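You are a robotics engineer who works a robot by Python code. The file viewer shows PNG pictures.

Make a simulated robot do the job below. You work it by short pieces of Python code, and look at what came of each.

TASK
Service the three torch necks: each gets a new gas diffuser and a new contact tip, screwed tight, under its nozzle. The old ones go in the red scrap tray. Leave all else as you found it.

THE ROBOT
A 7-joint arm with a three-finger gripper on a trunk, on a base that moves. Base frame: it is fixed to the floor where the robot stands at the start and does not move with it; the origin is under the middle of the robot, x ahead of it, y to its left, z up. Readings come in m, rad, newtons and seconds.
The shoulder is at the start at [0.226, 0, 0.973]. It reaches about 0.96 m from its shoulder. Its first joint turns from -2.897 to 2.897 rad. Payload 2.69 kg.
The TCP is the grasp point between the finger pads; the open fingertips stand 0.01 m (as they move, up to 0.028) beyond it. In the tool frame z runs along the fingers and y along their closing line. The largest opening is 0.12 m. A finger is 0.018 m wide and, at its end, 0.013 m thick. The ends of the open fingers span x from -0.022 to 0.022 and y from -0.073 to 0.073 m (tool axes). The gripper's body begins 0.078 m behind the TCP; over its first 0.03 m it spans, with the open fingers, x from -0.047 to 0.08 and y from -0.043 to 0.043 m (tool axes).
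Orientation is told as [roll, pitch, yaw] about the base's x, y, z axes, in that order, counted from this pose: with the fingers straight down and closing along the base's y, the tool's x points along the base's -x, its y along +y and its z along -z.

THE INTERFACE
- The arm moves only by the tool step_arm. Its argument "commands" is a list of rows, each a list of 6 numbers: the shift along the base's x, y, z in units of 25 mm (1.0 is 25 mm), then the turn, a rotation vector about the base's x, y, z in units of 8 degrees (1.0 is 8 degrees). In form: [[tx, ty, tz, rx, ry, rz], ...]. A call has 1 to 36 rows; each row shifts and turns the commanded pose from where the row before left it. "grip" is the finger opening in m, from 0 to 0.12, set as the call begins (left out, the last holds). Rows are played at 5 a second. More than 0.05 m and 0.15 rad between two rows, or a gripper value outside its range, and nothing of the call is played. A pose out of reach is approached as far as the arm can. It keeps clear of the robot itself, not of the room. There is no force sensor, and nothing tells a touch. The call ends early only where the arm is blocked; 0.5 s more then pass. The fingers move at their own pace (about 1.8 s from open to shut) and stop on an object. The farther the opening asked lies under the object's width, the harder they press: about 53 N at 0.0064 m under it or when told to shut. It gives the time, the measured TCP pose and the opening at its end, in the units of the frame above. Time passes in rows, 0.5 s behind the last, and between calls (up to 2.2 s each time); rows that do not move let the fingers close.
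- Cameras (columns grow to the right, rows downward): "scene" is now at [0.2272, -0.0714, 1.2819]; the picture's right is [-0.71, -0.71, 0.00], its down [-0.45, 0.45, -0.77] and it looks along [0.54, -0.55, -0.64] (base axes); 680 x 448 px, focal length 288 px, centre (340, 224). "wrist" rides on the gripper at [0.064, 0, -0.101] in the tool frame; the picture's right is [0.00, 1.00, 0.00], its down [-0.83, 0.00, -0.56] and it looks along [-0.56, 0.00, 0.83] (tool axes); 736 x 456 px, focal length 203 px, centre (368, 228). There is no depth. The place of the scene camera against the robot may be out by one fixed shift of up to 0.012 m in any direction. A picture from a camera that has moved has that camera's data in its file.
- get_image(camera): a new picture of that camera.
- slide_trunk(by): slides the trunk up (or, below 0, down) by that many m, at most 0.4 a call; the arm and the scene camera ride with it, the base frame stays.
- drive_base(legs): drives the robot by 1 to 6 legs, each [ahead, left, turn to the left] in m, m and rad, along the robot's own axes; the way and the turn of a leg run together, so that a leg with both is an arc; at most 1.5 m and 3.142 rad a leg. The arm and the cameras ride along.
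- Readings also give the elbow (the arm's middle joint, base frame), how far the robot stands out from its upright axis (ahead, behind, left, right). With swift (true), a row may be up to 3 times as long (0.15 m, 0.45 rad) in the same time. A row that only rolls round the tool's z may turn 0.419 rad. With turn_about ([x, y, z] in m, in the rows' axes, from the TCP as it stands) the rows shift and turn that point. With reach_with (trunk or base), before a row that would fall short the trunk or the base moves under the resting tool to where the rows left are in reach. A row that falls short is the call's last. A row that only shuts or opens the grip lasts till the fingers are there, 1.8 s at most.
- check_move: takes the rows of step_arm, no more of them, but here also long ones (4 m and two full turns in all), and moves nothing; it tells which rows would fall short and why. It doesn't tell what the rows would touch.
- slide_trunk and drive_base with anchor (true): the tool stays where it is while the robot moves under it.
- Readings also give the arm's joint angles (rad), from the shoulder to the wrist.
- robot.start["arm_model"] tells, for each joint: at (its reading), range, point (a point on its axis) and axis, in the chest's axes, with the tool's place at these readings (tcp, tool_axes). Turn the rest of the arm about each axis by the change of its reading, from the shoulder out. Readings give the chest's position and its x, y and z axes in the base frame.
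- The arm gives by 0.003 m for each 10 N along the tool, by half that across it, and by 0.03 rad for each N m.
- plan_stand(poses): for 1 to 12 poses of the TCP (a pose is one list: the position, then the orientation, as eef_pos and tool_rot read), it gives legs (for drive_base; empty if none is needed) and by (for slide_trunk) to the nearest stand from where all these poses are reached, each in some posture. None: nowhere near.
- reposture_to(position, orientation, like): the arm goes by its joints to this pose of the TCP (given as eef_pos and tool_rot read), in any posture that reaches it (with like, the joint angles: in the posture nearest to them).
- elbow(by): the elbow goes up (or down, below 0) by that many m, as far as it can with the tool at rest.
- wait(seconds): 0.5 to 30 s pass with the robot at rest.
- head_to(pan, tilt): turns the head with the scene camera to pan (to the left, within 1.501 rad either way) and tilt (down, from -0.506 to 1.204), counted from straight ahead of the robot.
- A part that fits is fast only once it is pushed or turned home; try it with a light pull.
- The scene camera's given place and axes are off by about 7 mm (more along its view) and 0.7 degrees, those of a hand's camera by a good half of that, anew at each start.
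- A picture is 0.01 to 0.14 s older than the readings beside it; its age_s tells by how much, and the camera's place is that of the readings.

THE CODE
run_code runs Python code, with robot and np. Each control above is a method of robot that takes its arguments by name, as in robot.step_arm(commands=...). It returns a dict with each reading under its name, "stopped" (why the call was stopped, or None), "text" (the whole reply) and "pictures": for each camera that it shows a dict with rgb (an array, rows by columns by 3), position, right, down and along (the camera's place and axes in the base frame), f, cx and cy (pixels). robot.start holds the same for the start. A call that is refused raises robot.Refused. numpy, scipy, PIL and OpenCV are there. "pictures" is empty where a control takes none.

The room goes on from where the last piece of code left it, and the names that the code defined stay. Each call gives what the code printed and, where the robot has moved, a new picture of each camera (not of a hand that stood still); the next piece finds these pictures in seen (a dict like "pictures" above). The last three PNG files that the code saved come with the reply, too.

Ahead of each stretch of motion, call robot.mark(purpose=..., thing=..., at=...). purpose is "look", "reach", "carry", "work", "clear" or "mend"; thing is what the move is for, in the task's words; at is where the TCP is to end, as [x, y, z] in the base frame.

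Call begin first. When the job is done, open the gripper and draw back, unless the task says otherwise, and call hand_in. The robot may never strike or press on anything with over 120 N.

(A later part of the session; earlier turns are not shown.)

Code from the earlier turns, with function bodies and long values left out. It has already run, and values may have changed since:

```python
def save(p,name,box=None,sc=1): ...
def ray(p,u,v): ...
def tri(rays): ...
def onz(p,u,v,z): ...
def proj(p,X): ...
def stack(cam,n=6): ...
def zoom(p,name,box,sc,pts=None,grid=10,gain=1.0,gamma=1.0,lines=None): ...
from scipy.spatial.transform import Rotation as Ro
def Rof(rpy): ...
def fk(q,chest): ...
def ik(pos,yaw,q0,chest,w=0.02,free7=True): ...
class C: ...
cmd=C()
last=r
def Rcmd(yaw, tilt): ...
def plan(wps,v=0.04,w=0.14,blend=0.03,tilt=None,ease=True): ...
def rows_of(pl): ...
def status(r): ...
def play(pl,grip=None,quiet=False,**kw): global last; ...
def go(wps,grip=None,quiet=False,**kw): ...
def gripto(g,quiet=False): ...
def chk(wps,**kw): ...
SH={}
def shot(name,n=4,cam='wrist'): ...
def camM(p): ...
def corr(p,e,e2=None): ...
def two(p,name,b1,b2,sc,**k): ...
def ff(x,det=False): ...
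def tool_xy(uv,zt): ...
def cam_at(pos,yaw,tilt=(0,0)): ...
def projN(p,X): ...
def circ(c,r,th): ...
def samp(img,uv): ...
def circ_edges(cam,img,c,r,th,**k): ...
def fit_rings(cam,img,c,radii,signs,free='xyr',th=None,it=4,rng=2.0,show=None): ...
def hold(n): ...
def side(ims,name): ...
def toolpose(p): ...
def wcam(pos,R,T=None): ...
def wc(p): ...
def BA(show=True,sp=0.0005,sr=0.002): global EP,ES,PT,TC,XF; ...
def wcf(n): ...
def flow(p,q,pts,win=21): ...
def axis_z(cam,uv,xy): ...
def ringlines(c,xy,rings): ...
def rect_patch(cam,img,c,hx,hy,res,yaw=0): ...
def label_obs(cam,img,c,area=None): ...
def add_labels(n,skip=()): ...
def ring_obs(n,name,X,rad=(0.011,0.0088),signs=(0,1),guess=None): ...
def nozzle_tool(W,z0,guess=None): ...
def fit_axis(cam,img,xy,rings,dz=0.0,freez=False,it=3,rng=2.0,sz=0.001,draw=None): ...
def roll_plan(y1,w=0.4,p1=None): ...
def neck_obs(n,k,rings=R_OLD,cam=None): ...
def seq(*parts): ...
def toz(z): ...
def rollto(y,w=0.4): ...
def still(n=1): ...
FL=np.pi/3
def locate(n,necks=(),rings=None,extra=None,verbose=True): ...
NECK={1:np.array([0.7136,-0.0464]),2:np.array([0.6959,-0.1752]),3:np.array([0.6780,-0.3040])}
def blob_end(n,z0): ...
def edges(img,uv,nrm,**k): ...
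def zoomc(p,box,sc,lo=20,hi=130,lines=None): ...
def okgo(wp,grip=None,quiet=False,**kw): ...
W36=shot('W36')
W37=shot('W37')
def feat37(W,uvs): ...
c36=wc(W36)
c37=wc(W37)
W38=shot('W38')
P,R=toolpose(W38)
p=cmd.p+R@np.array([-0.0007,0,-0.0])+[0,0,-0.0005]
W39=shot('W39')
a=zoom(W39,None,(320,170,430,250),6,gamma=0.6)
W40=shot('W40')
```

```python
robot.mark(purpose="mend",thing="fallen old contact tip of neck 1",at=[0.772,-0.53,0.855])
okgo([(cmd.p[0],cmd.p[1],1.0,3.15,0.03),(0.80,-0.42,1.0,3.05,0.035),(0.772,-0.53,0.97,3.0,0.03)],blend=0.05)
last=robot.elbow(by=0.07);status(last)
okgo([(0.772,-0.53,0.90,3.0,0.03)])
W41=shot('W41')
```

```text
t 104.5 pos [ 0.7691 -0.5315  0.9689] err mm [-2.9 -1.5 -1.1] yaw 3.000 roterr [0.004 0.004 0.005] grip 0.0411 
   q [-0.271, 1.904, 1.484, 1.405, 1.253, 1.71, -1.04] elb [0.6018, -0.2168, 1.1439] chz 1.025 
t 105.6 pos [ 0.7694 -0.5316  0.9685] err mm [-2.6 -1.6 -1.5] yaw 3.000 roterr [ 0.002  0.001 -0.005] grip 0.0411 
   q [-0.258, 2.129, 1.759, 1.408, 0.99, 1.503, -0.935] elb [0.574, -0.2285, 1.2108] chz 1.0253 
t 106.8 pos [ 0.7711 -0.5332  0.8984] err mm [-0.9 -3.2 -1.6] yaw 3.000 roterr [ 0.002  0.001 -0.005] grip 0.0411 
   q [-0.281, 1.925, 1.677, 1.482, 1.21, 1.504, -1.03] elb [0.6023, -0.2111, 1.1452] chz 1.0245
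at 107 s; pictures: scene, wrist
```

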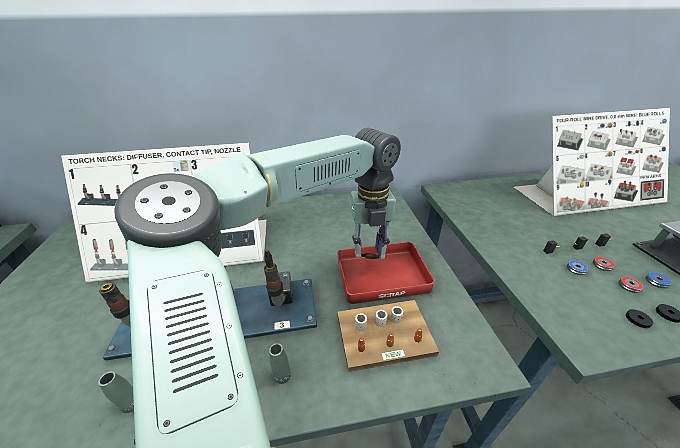

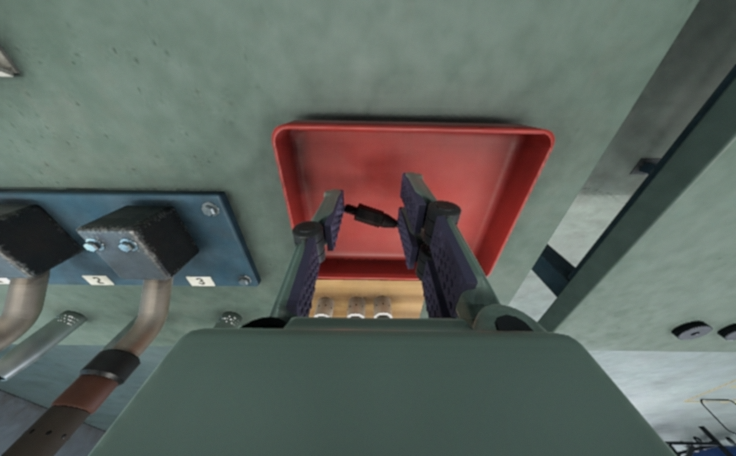

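```python
okgo([(0.775,-0.525,0.868,3.0,0.025),(0.775,-0.525,0.8555,3.0,0.01)])
robot.mark(purpose="clear",thing="old contact tip of neck 1",at=[0.775,-0.525,0.95])
gripto(0.05)
W42=shot('W42');zoom(W42,'a.png',(300,150,450,270),6,gamma=0.7)
robot.mark(purpose="reach",thing="old gas diffuser of neck 1",at=[0.7136,-0.0464,0.994])
okgo([(0.775,-0.525,0.95,2.9),(0.77,-0.42,1.085,2.2),(0.7145,-0.0464,1.085,0.85),(0.7145,-0.0464,1.03,0.7,0.025)],blend=0.04)
W43=shot('W43');P,R=locate('W43',(1,2));print('axis in tool',R.T@(np.r_[NECK[1],0.97]-P))
zoom(W43,'b.png',(335,150,410,225),12,gamma=0.6)
```

```text
t 107.8 pos [ 0.7735 -0.5277  0.8543] err mm [-1.5 -2.7 -1.2] yaw 3.000 roterr [ 0.002  0.002 -0.005] grip 0.0411 
   q [-0.29, 1.874, 1.726, 1.515, 1.258, 1.442, -1.042] elb [0.609, -0.2075, 1.1272] chz 1.0244 
t 108.4 pos [ 0.7735 -0.5277  0.8544] err mm [-1.5 -2.7 -1.1] yaw 3.000 roterr [ 0.002  0.002 -0.005] grip 0.0501 
   q [-0.29, 1.873, 1.726, 1.515, 1.258, 1.443, -1.042] elb [0.609, -0.2075, 1.1272] chz 1.0244 
t 113.0 pos [ 0.7148 -0.0476  1.0313] err mm [ 0.3 -1.2  1.3] yaw 0.700 roterr [-0.006 -0.004  0.002] grip 0.0501 
   q [-1.314, 1.874, 1.234, 1.585, 1.244, 1.883, 2.059] elb [0.3861, 0.0469, 1.1438] chz 1.0256 
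W43 ['l1', 'l2', 'k1', 'k2'] pose [ 0.7142 -0.0471  1.0313] d [-0.2  0.5  0.7  0.9 -0.2 -1.1] res 0.26
axis in tool [0.     0.0012 0.0613]
at 113 s; pictures: scene, wrist, a.png, b.png
```

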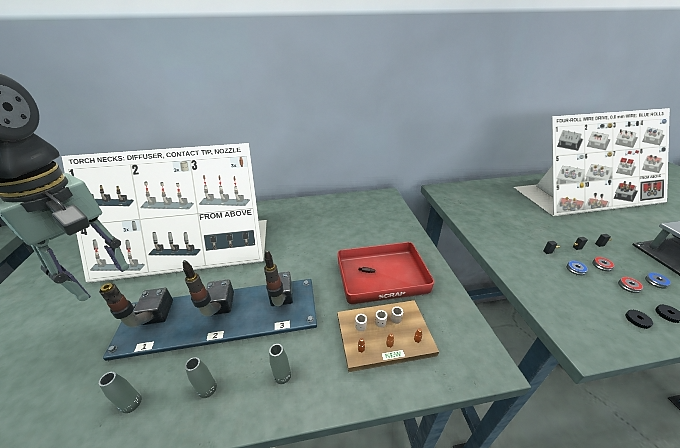

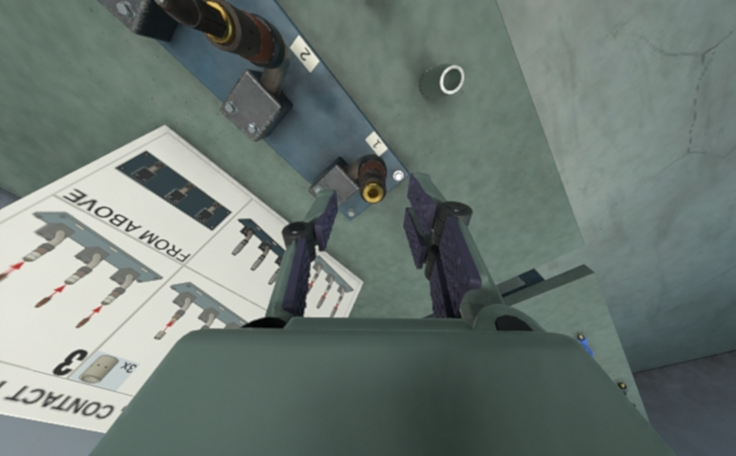

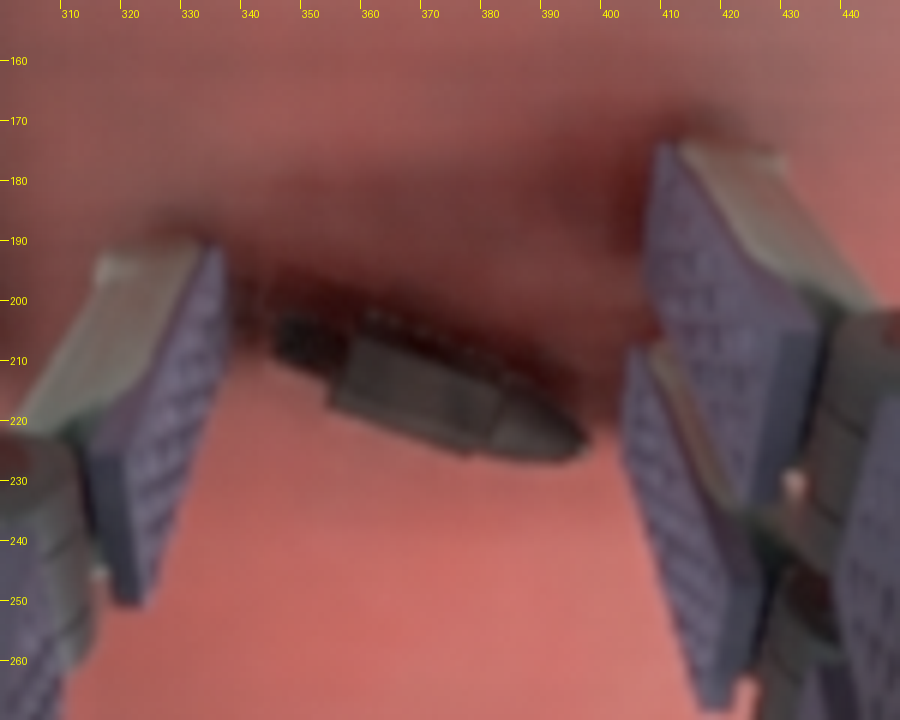

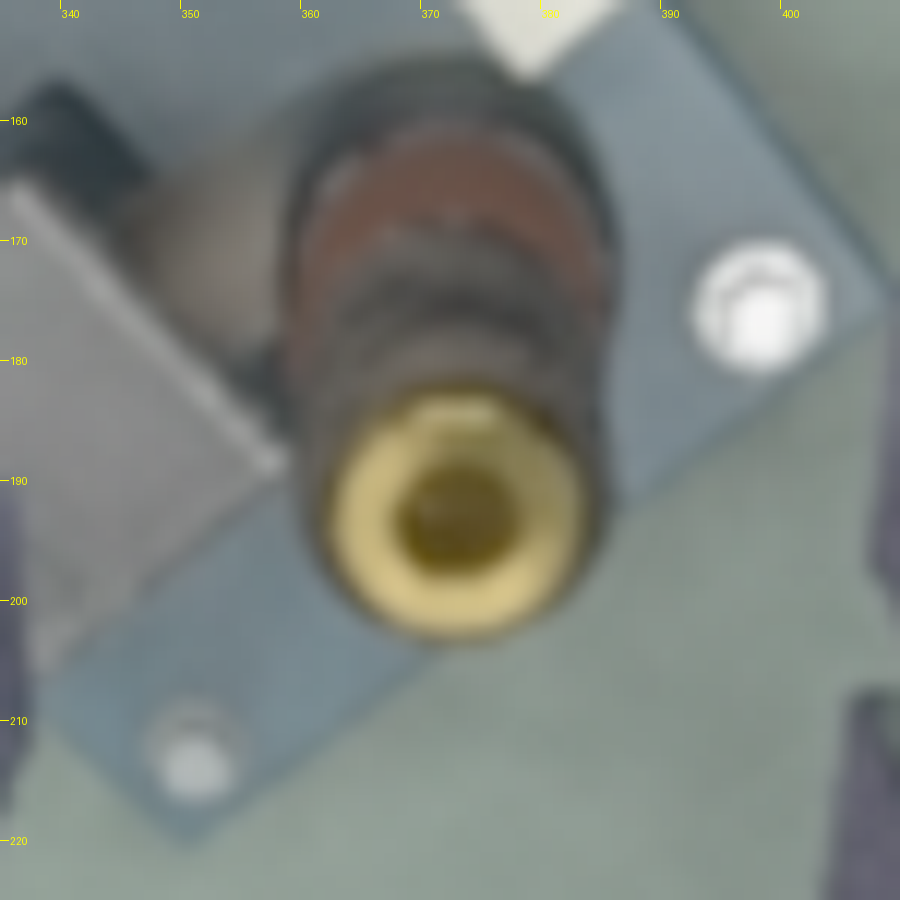

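```python
def holder(n,k,show=True):
    W=SH[n];c=wcf(n) if n in EP else wc(W)
    o=fit_rings(c,W['rgb'],np.r_[NECK[k],0.9886],[0.008,0.004],[-1,1],rng=2.0)
    P,R=toolpose(W)
    if n in EP: P=P+EP[n][:3];R=Ro.from_rotvec(EP[n][3:]).as_matrix()@R
    if show: print(n,'holder',o,'in tool',R.T@(o[0]-P))
    return o[0],P,R
X,P,R=holder('W43',1)
d=X[:2]-P[:2]-0.0004*R[:2,1]
p=np.r_[cmd.p[:2]+d,0.992]
play(plan([(p[0],p[1],p[2],cmd.yaw,0.015)]),grip=0.04)
W44=shot('W44');locate('W44',(1,2));X,P,R=holder('W44',1)
```

```text
W43 holder (array([ 0.7136, -0.0464,  0.9886]), array([0.008 , 0.0043]), 0.1001316409174692, [72, 72]) in tool [0.     0.0012 0.0427]
t 114.2 pos [ 0.7122 -0.0459  0.9931] err mm [-1.9  0.1  1.1] yaw 0.700 roterr [-0.004 -0.002  0.002] grip 0.04 
   q [-1.353, 1.878, 1.321, 1.655, 1.236, 1.778, 2.058] elb [0.3741, 0.0578, 1.1414] chz 1.0243 
W44 ['l1', 'l2', 'k1', 'k2'] pose [ 0.7127 -0.0469  0.9929] d [ 0.1 -0.4  0.1  0.6 -0.4  0.3] res 0.11
W44 holder (array([ 0.7135, -0.0463,  0.9886]), array([0.0078, 0.0042]), 0.2025309260211497, [72, 72]) in tool [-0.0011 -0.0001  0.0043]
at 114 s; pictures: scene, wrist
```

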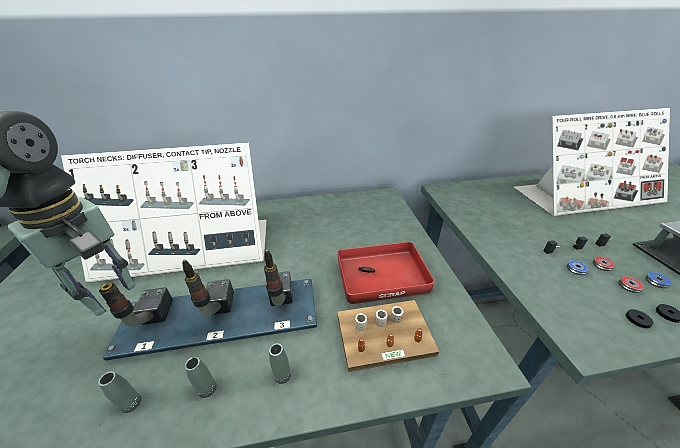

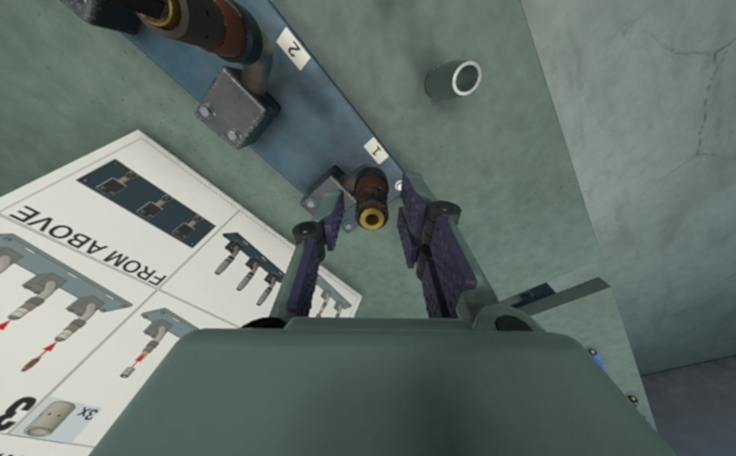

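```python
p=cmd.p+np.r_[(X-P)[:2]*0.8,0]
play([(p,cmd.yaw,cmd.tilt)]*3,grip=0.018)
W45=shot('W45')
robot.mark(purpose="work",thing="old gas diffuser of neck 1",at=[p[0],p[1],1.035])
go([(p[0],p[1],1.003,cmd.yaw)],v=0.006)
W46=shot('W46')
side([zoom(w,None,(340,160,410,245),8,gamma=0.55) for w in(W45,W46)],'a.png')
```

```text
t 115.6 pos [ 0.7142 -0.0475  0.9926] err mm [-0.6 -2.   0.6] yaw 0.700 roterr [-0.004 -0.002  0.002] grip 0.0213 
   q [-1.349, 1.878, 1.321, 1.653, 1.236, 1.778, 2.058] elb [0.3789, 0.0529, 1.1423] chz 1.0243 
t 116.5 pos [ 0.7134 -0.046   1.0026] err mm [-1.4 -0.5 -0.4] yaw 0.700 roterr [-0.006 -0.001  0.002] grip 0.0213 
   q [-1.344, 1.888, 1.312, 1.632, 1.225, 1.794, 2.066] elb [0.3797, 0.0486, 1.1465] chz 1.0243
at 116 s; pictures: scene, wrist, a.png
```

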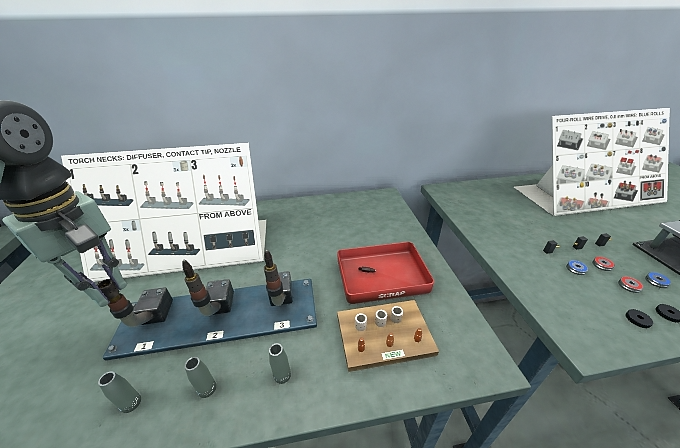

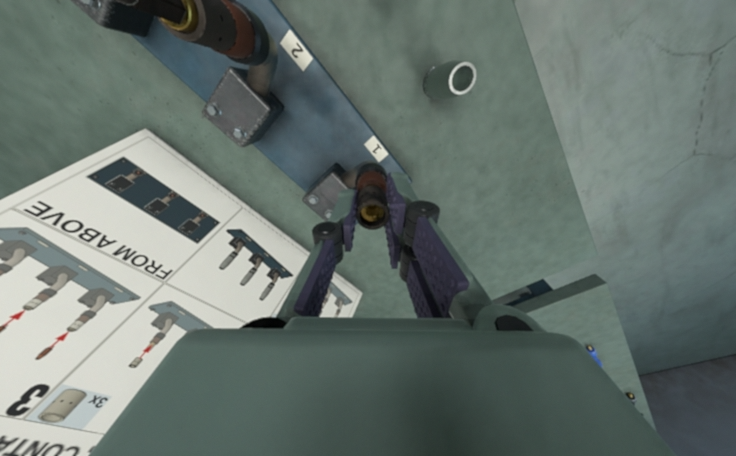

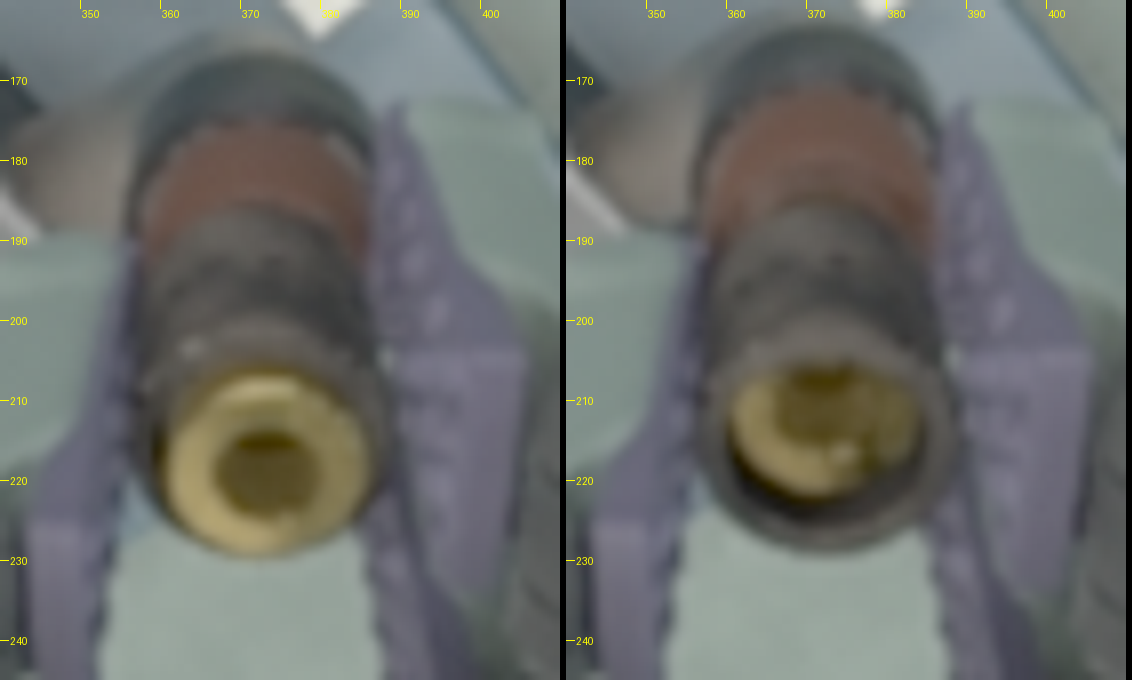

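```python
robot.mark(purpose="carry",thing="old gas diffuser of neck 1",at=[0.716,-0.515,0.857])
p=cmd.p.copy()
okgo([(p[0],p[1],1.03,0.7,0.015),(p[0],p[1],1.095,0.65),(0.725,-0.45,1.09,0.1),(0.717,-0.513,0.97,0.0)],blend=0.035)
assert last['grip_width']>0.02
if last['elbow'][2]<1.17: last=robot.elbow(by=0.06);status(last)
okgo([(0.717,-0.513,0.872,0.0,0.035),(0.717,-0.513,0.8575,0.0,0.01)])
robot.mark(purpose="clear",thing="old gas diffuser of neck 1",at=[0.717,-0.513,0.95])
gripto(0.034)
W47=shot('W47')
robot.mark(purpose="reach",thing="old contact tip of neck 2",at=[0.696,-0.175,1.018])
okgo([(0.717,-0.513,0.95,0),(0.715,-0.43,1.085,-0.138),(0.6968,-0.1752,1.085,-0.138),(0.6968,-0.1752,1.05,-0.138,0.025),(0.6968,-0.1752,1.019,-0.138,0.015)],blend=0.03)
W48=shot('W48');P,R=locate('W48',(1,2,3));print('axis in tool',R.T@(np.r_[NECK[2],1.0]-P))
zoom(W47,'a.png',(300,150,450,270),6,gamma=0.7)
zoom(W48,'b.png',(335,150,410,235),10,gamma=0.55)
```

```text
t 120.4 pos [ 0.7164 -0.5136  0.9693] err mm [-0.6 -0.6 -0.7] yaw 0.000 roterr [-0.003  0.003  0.   ] grip 0.0213 
   q [-0.393, 1.922, 1.431, 1.649, 1.204, 1.672, 1.836] elb [0.595, -0.1782, 1.1538] chz 1.0255 
t 121.4 pos [ 0.7158 -0.5142  0.9699] err mm [-1.2 -1.2 -0.1] yaw 0.000 roterr [-0.003  0.001  0.   ] grip 0.0213 
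   q [-0.401, 2.157, 1.641, 1.646, 0.984, 1.468, 1.944] elb [0.5579, -0.1919, 1.2233] chz 1.0245 
t 122.9 pos [ 0.7136 -0.5123  0.8568] err mm [-3.4  0.7 -0.7] yaw 0.000 roterr [-0.003 -0.002  0.001] grip 0.0213 
   q [-0.401, 1.878, 1.655, 1.763, 1.283, 1.429, 1.806] elb [0.5991, -0.1719, 1.1316] chz 1.0248 
t 123.7 pos [ 0.7141 -0.512   0.8548] err mm [-2.9  1.  -2.7] yaw 0.000 roterr [-0.003 -0.002  0.001] grip 0.0346 
   q [-0.401, 1.878, 1.656, 1.763, 1.283, 1.429, 1.806] elb [0.5995, -0.1736, 1.1295] chz 1.0248 
t 127.6 pos [ 0.695  -0.1782  1.0176] err mm [-1.8 -3.  -1.4] yaw -0.138 roterr [0.001 0.004 0.001] grip 0.0346 
   q [-1.196, 1.868, 1.187, 1.826, 1.171, 1.85, 2.529] elb [0.4219, 0.0303, 1.1442] chz 1.0248 
W48 ['l1', 'l2', 'l3', 'NEW', 'k1', 'k2', 'k3'] pose [ 0.6953 -0.1772  1.0191] d [-0.1  0.6  0.4  0.5 -1.2  0.8] res 0.29
axis in tool [-0.0004  0.0021  0.0191]
at 128 s; pictures: scene, wrist, a.png, b.png
```

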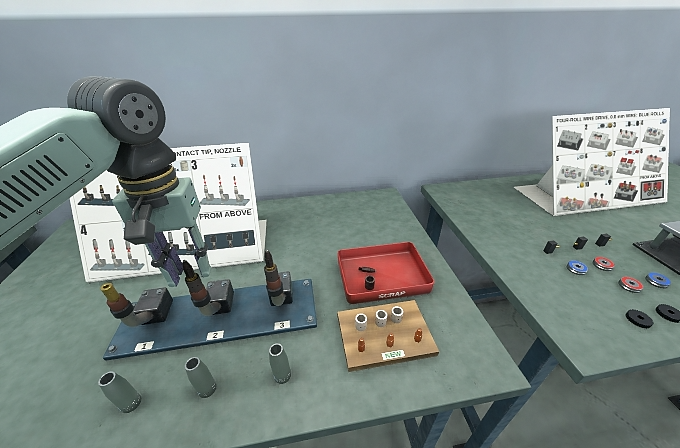

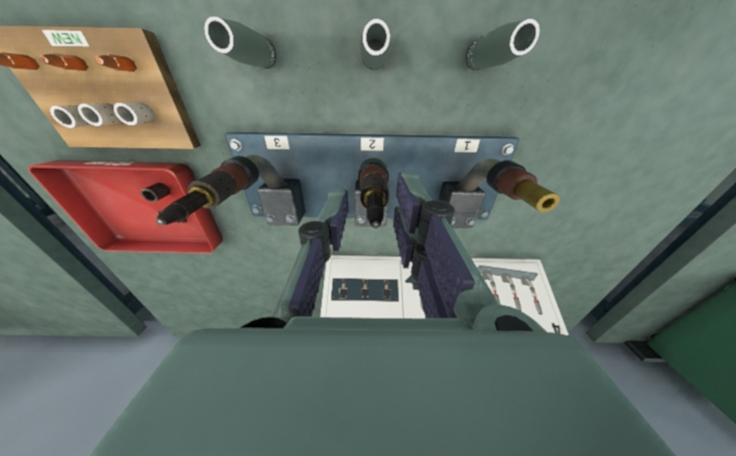

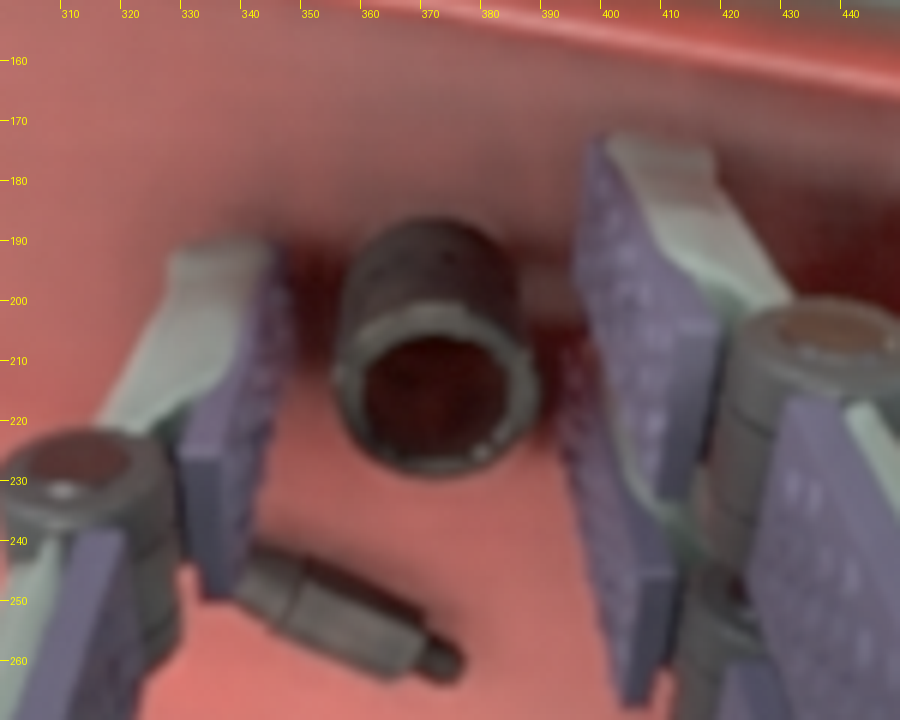

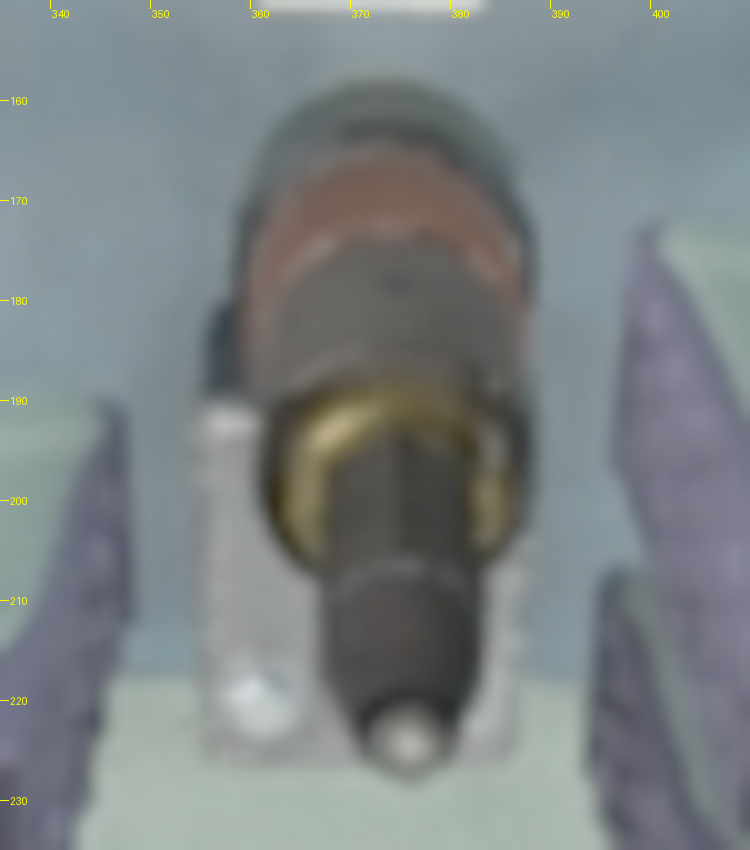

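```python
def intool(n,k,z=1.0):
    P,R=locate(n,(1,2,3),verbose=False);a=R.T@(np.r_[NECK[k],z]-P);print('   ',n,'pose',P,'axis in tool',(a*1000).round(1),'grip',SH[n]['grip']);return P,R,a
p=cmd.p+R@np.array([-0.0004,0.0015,0])+[0,0,0.0003]
play([(p,cmd.yaw,cmd.tilt)]*3,grip=0.0)
W49=shot('W49');intool('W49',2)
robot.mark(purpose="work",thing="old contact tip of neck 2",at=list(p))
YH=5.30
play(seq(toz(1.021),rollto(0.4,w=0.2),rollto(YH)))
shot('W50');intool('W50',2)
zt=1.0205
for i in range(3):
    play(seq(toz(zt),still(),rollto(YH-5*FL)),grip=0.024,quiet=True)
    play(seq(still(),toz(zt+0.002),rollto(YH)),grip=0.007)
    shot('W5%d'%(i+1));intool('W5%d'%(i+1),2)
    zt+=0.001
side([zoomc(SH[n],(352,180,396,240),6.2) for n in('W49','W50','W51','W52','W53')],'a.png')
```

```text
t 128.3 pos [ 0.6955 -0.1764  1.0186] err mm [-1.9 -2.6 -0.7] yaw -0.138 roterr [0.001 0.004 0.001] grip 0.0113 
   q [-1.196, 1.868, 1.185, 1.822, 1.171, 1.852, 2.532] elb [0.4219, 0.0352, 1.141] chz 1.0248 
    W49 pose [ 0.696  -0.1764  1.0195] axis in tool [ 0.2  1.1 19.5] grip 0.0113
t 132.4 pos [ 0.6946 -0.1769  1.0199] err mm [-2.8 -3.1 -1.1] yaw 5.300 roterr [-0.004  0.006  0.004] grip 0.0109 
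   q [-1.255, 2.019, 1.29, 1.82, 1.056, 1.709, -2.833] elb [0.4033, 0.023, 1.1912] chz 1.0249 
    W50 pose [ 0.6954 -0.1761  1.0202] axis in tool [ 0.4  1.1 20.2] grip 0.0109
t 140.5 pos [ 0.6954 -0.1764  1.0206] err mm [-2.  -2.6 -1.9] yaw 5.300 roterr [-0.006  0.005  0.001] grip 0.0113 
   q [-1.264, 2.04, 1.3, 1.819, 1.038, 1.689, -2.817] elb [0.3967, 0.0182, 1.1951] chz 1.0246 
    W51 pose [ 0.6956 -0.1761  1.0211] axis in tool [ 0.6  0.9 21.1] grip 0.0113
t 148.9 pos [ 0.6953 -0.1761  1.0236] err mm [-2.1 -2.3  0.1] yaw 5.300 roterr [-0.006  0.008  0.001] grip 0.011 
   q [-1.264, 2.059, 1.316, 1.813, 1.025, 1.681, -2.808] elb [0.3948, 0.0169, 1.1995] chz 1.0247 
    W52 pose [ 0.6956 -0.1763  1.0226] axis in tool [ 0.7  1.  22.6] grip 0.011
t 157.4 pos [ 0.6953 -0.1771  1.0237] err mm [-2.1 -3.3 -0.8] yaw 5.300 roterr [-0.005  0.006  0.002] grip 0.0111 
   q [-1.253, 2.019, 1.281, 1.813, 1.054, 1.716, -2.833] elb [0.4003, 0.0211, 1.1902] chz 1.0243 
    W53 pose [ 0.6957 -0.1762  1.0239] axis in tool [ 0.7  0.8 23.8] grip 0.0111
at 157 s; pictures: scene, wrist, a.png
```

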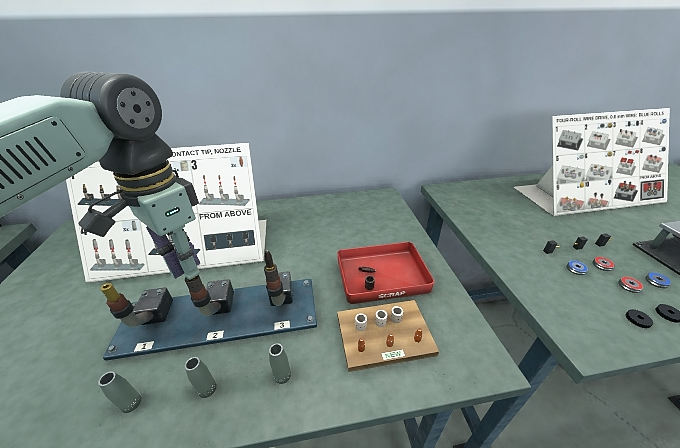

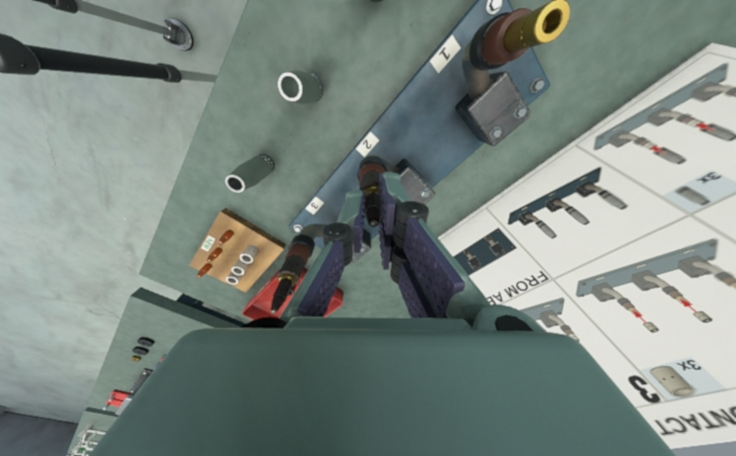

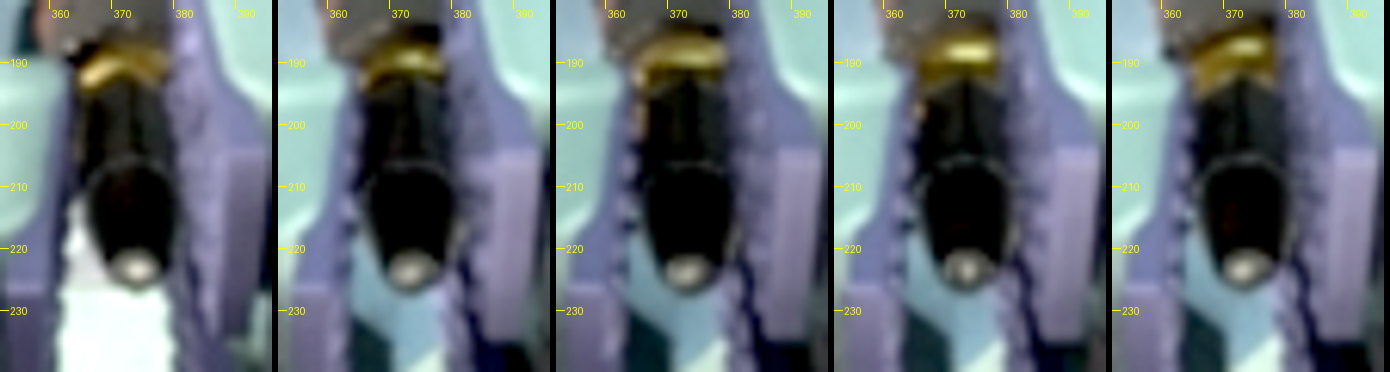

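```python
play(seq(toz(1.0235),still(),rollto(YH-5*FL)),grip=0.024,quiet=True)
play(seq(still(),toz(1.0285),rollto(5.38)),grip=0.007)
shot('W54');intool('W54',2)
side([zoomc(SH[n],(352,170,396,240),10) for n in('W53','W54')],'a.png')
```

```text
t 165.5 pos [ 0.6972 -0.175   1.0283] err mm [-0.2 -1.2 -0.2] yaw 5.380 roterr [-0.004 -0.001  0.005] grip 0.0105 
   q [-1.265, 2.065, 1.302, 1.805, 1.023, 1.686, -2.889] elb [0.3941, 0.0162, 1.2036] chz 1.0241 
    W54 pose [ 0.6967 -0.1753  1.0286] axis in tool [ 0.7 -0.5 28.6] grip 0.0105
at 166 s; pictures: scene, wrist, a.png
```

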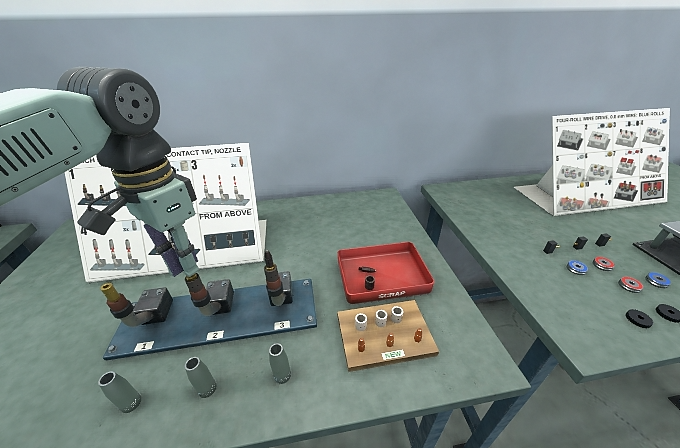

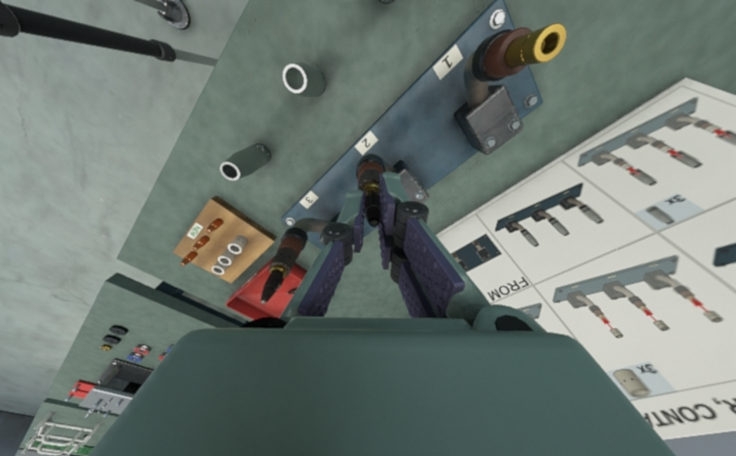

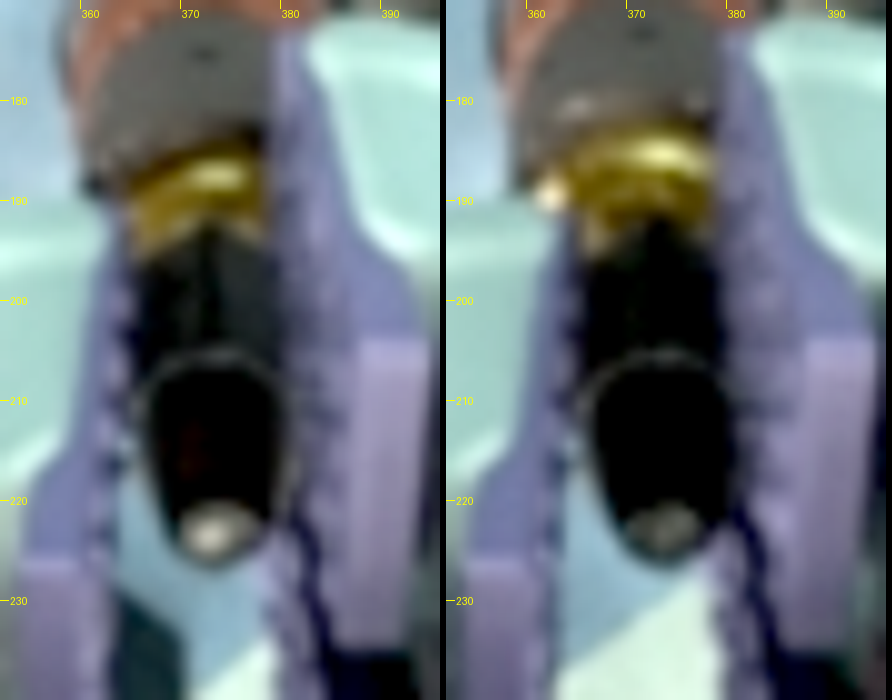

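```python
robot.mark(purpose="carry",thing="old contact tip of neck 2",at=[0.775,-0.585,0.868])
go([(cmd.p[0],cmd.p[1],1.05,5.36,0.008)])
shot('W55');S55=shot('S55',cam='scene')
side([zoomc(SH[n],(352,170,396,240),10) for n in('W54','W55')]+[zoom(S55,None,(160,240,215,300),8,gamma=0.7)],'a.png')
```

```text
t 166.8 pos [ 0.6956 -0.1758  1.0486] err mm [-1.8 -2.  -1.4] yaw 5.360 roterr [-0.007 -0.001  0.001] grip 0.0105 
   q [-1.262, 2.087, 1.276, 1.765, 0.997, 1.721, -2.855] elb [0.3943, 0.0104, 1.2116] chz 1.0242
at 167 s; pictures: scene, wrist, a.png
```

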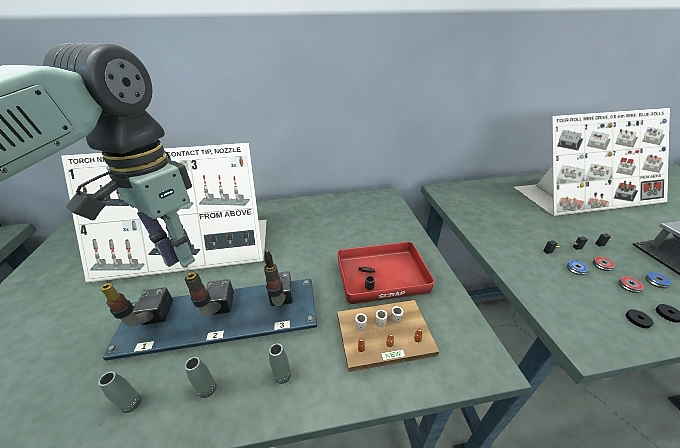

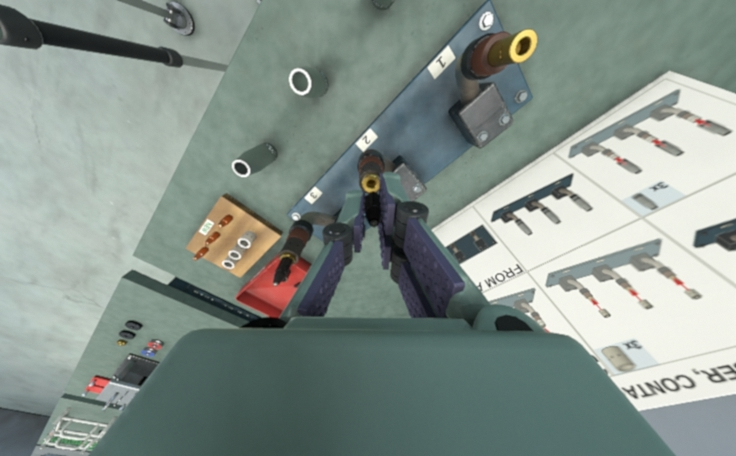

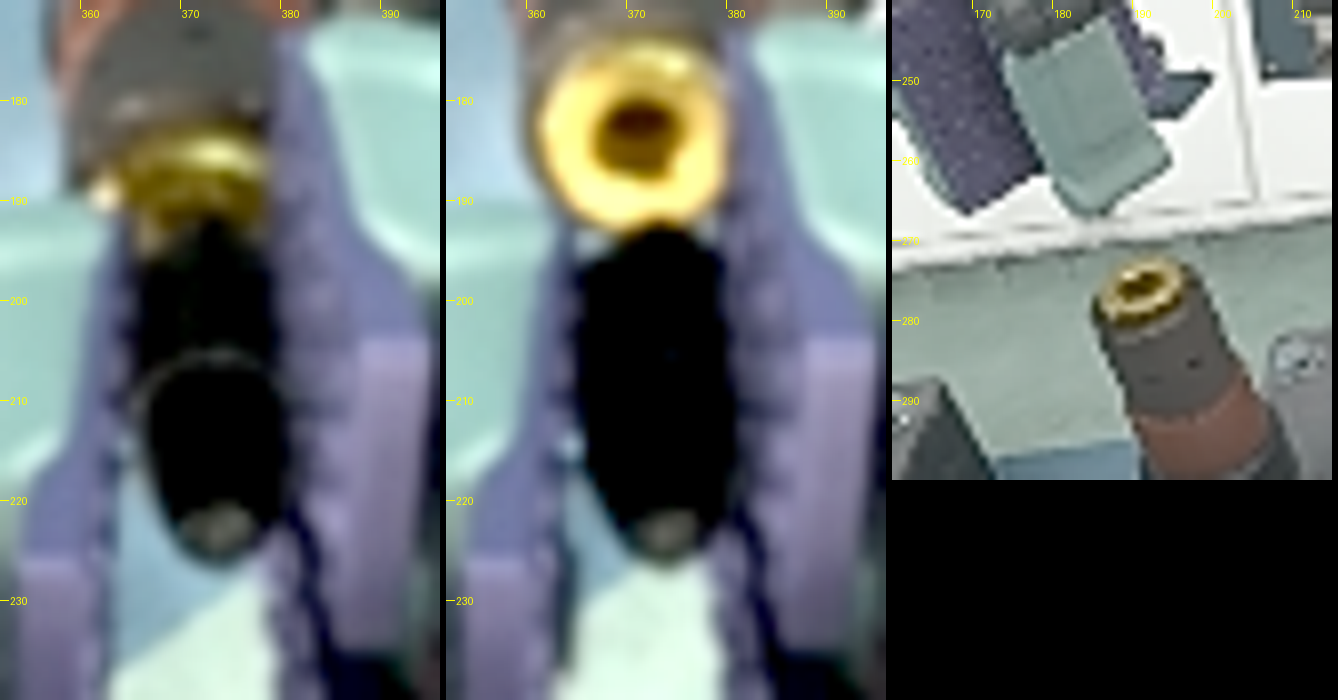

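```python
okgo([(cmd.p[0],cmd.p[1],1.09,5.2,0.03),(0.76,-0.45,1.085,3.9,0.035),(0.772,-0.585,0.97,3.0,0.035)],blend=0.035)
assert last['grip_width']>0.009
if last['elbow'][2]<1.17: last=robot.elbow(by=0.06);status(last)
okgo([(0.772,-0.585,0.88,3.0,0.03),(0.772,-0.585,0.865,3.0,0.01)])
shot('W56')
robot.mark(purpose="clear",thing="old contact tip of neck 2",at=[0.772,-0.585,0.95])
gripto(0.036)
shot('W57')
robot.mark(purpose="reach",thing="old gas diffuser of neck 2",at=[0.696,-0.175,0.992])
okgo([(0.772,-0.585,0.95,2.9),(0.76,-0.45,1.085,2.1),(0.6968,-0.1745,1.085,0.85),(0.6968,-0.1745,1.04,0.7,0.025),(0.6968,-0.1745,0.9925,0.7,0.015)],grip=0.042,blend=0.035)
shot('W58');locate('W58',(1,2,3));X,P,R=holder('W58',2)
side([zoom(SH[n],None,(320,150,430,260),6,gamma=0.6) for n in('W56','W57')],'a.png')
```

```text
t 171.1 pos [ 0.7712 -0.5865  0.9692] err mm [-0.8 -1.5 -0.8] yaw 3.000 roterr [ 0.     0.    -0.001] grip 0.0105 
   q [-0.11, 1.843, 1.447, 1.272, 1.342, 1.765, -1.065] elb [0.6166, -0.2695, 1.1289] chz 1.025 
t 172.0 pos [ 0.7711 -0.5867  0.9693] err mm [-0.9 -1.7 -0.7] yaw 3.000 roterr [0.    0.    0.001] grip 0.0105 
   q [-0.11, 2.025, 1.689, 1.269, 1.105, 1.599, -1.004] elb [0.5933, -0.2743, 1.1774] chz 1.0243 
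t 173.4 pos [ 0.7711 -0.585   0.8654] err mm [-0.9  0.   0.4] yaw 3.000 roterr [0.    0.    0.001] grip 0.0105 
   q [-0.136, 1.873, 1.737, 1.388, 1.243, 1.47, -1.075] elb [0.6125, -0.2606, 1.1269] chz 1.0242 
t 174.2 pos [ 0.7713 -0.5845  0.8655] err mm [-0.7  0.5  0.5] yaw 3.000 roterr [0.    0.    0.001] grip 0.0356 
   q [-0.138, 1.873, 1.737, 1.388, 1.243, 1.47, -1.075] elb [0.6125, -0.2606, 1.1269] chz 1.0242 
t 179.5 pos [ 0.6971 -0.1755  0.9918] err mm [ 0.3 -1.  -0.7] yaw 0.700 roterr [-0.    -0.001  0.001] grip 0.0415 
   q [-1.227, 1.876, 1.257, 1.871, 1.182, 1.763, 1.707] elb [0.4162, 0.0366, 1.1438] chz 1.025 
W58 ['l2', 'l3', 'k2', 'k3'] pose [ 0.6964 -0.1748  0.9922] d [-0.7  0.4  0.3  0.1  0.  -0.1] res 0.09
W58 holder (array([ 0.696 , -0.1751,  0.9886]), array([0.0079, 0.0043]), 0.19544903636621042, [72, 72]) in tool [0.0005 0.0001 0.0036]
at 180 s; pictures: scene, wrist, a.png
```

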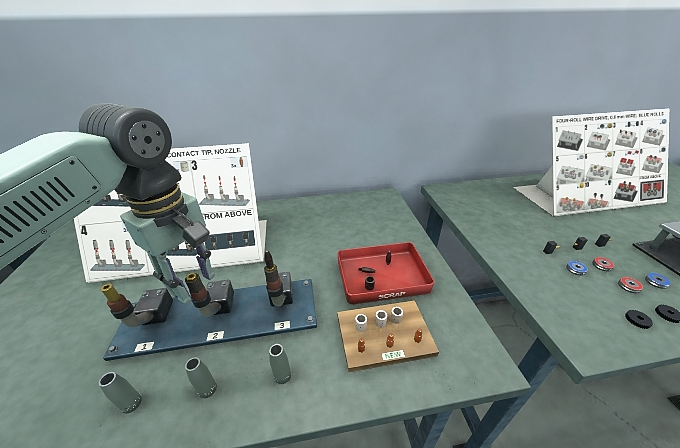

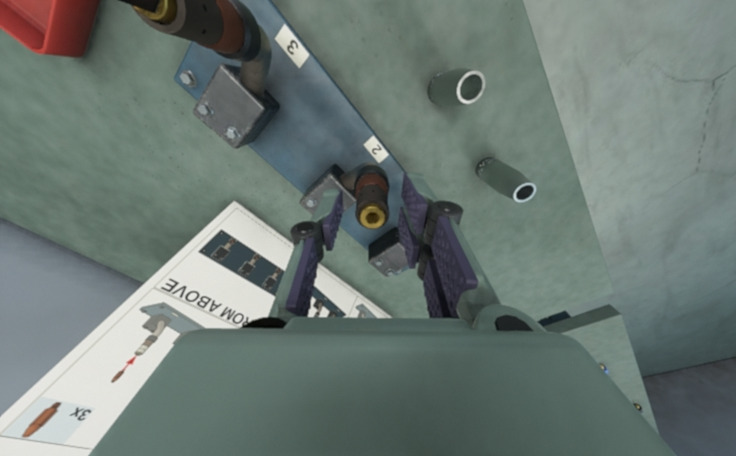

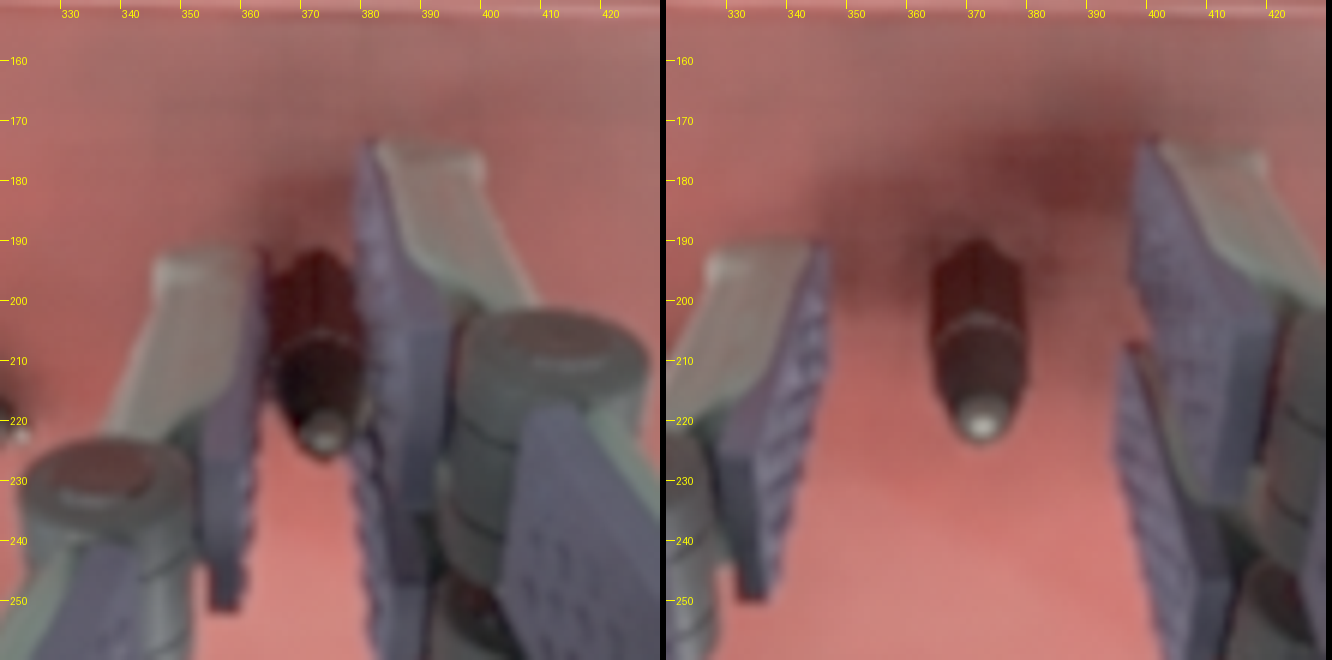

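```python
def strip_diffuser(k,spot,yaw_t=0.0):
    gripto(0.018);assert 0.020<last['grip_width']<0.0225
    robot.mark(purpose="carry",thing="old gas diffuser of neck %d"%k,at=[spot[0],spot[1],0.857])
    p=cmd.p.copy();y=cmd.yaw
    top=1.095 if k<3 else 1.06
    okgo([(p[0],p[1],1.03,y,0.012),(p[0],p[1],top,y-0.05),(spot[0]+0.005,spot[1]+0.07,top-0.005,yaw_t+0.1),(spot[0],spot[1],0.97,yaw_t)],blend=0.03)
    assert last['grip_width']>0.02
strip_diffuser(2,(0.71,-0.568))
if last['elbow'][2]<1.17: last=robot.elbow(by=0.06);status(last)
okgo([(0.71,-0.568,0.872,0.0,0.035),(0.71,-0.568,0.8575,0.0,0.01)])
robot.mark(purpose="clear",thing="old gas diffuser of neck 2",at=[0.71,-0.568,0.95])
gripto(0.034)
robot.mark(purpose="reach",thing="old contact tip of neck 3",at=[0.678,-0.304,1.019])
okgo([(0.71,-0.568,0.95,0),(0.70,-0.47,1.085,-0.138),(0.679,-0.3035,1.085,-0.138),(0.679,-0.3035,1.05,-0.138,0.025),(0.679,-0.3035,1.0195,-0.138,0.015)],blend=0.03)
shot('W59');P,R,a=intool('W59',3)
zoom(SH['W59'],'b.png',(335,150,410,235),8,gamma=0.55)
```

```text
t 180.3 pos [ 0.6974 -0.1741  0.9931] err mm [0.6 0.4 0.6] yaw 0.700 roterr [-0.    -0.001  0.001] grip 0.0216 
   q [-1.227, 1.878, 1.255, 1.869, 1.18, 1.765, 1.707] elb [0.4162, 0.0366, 1.1438] chz 1.025 
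t 184.5 pos [ 0.7087 -0.5712  0.972 ] err mm [-1.3 -3.2  2. ] yaw 0.000 roterr [-0.004  0.005  0.002] grip 0.0212 
   q [-0.241, 1.943, 1.475, 1.55, 1.196, 1.665, 1.789] elb [0.5977, -0.2274, 1.1576] chz 1.0248 
t 185.5 pos [ 0.7089 -0.5709  0.972 ] err mm [-1.1 -2.9  2. ] yaw 0.000 roterr [-0.004  0.005  0.002] grip 0.0212 
   q [-0.239, 2.149, 1.688, 1.552, 0.984, 1.482, 1.883] elb [0.5682, -0.2333, 1.2218] chz 1.0261 
t 187.1 pos [ 0.7081 -0.5676  0.8564] err mm [-1.9  0.4 -1.1] yaw 0.000 roterr [-0.004  0.005  0.002] grip 0.0212 
   q [-0.255, 1.829, 1.637, 1.663, 1.314, 1.48, 1.747] elb [0.6136, -0.2199, 1.1137] chz 1.0258 
t 187.6 pos [ 0.7082 -0.5675  0.8563] err mm [-1.8  0.5 -1.2] yaw 0.000 roterr [-0.004  0.005  0.002] grip 0.0337 
   q [-0.257, 1.829, 1.637, 1.663, 1.314, 1.48, 1.747] elb [0.6138, -0.2209, 1.1149] chz 1.0258 
t 191.1 pos [ 0.6774 -0.3038  1.0197] err mm [-1.6 -0.3  0.2] yaw -0.138 roterr [-0.003 -0.004 -0.003] grip 0.0337 
   q [-0.962, 1.887, 1.162, 1.916, 1.124, 1.82, 2.197] elb [0.4855, -0.0123, 1.1494] chz 1.0264 
    W59 pose [ 0.6779 -0.3046  1.0205] axis in tool [ 0.   0.6 20.5] grip 0.0337
at 191 s; pictures: scene, wrist, b.png
```

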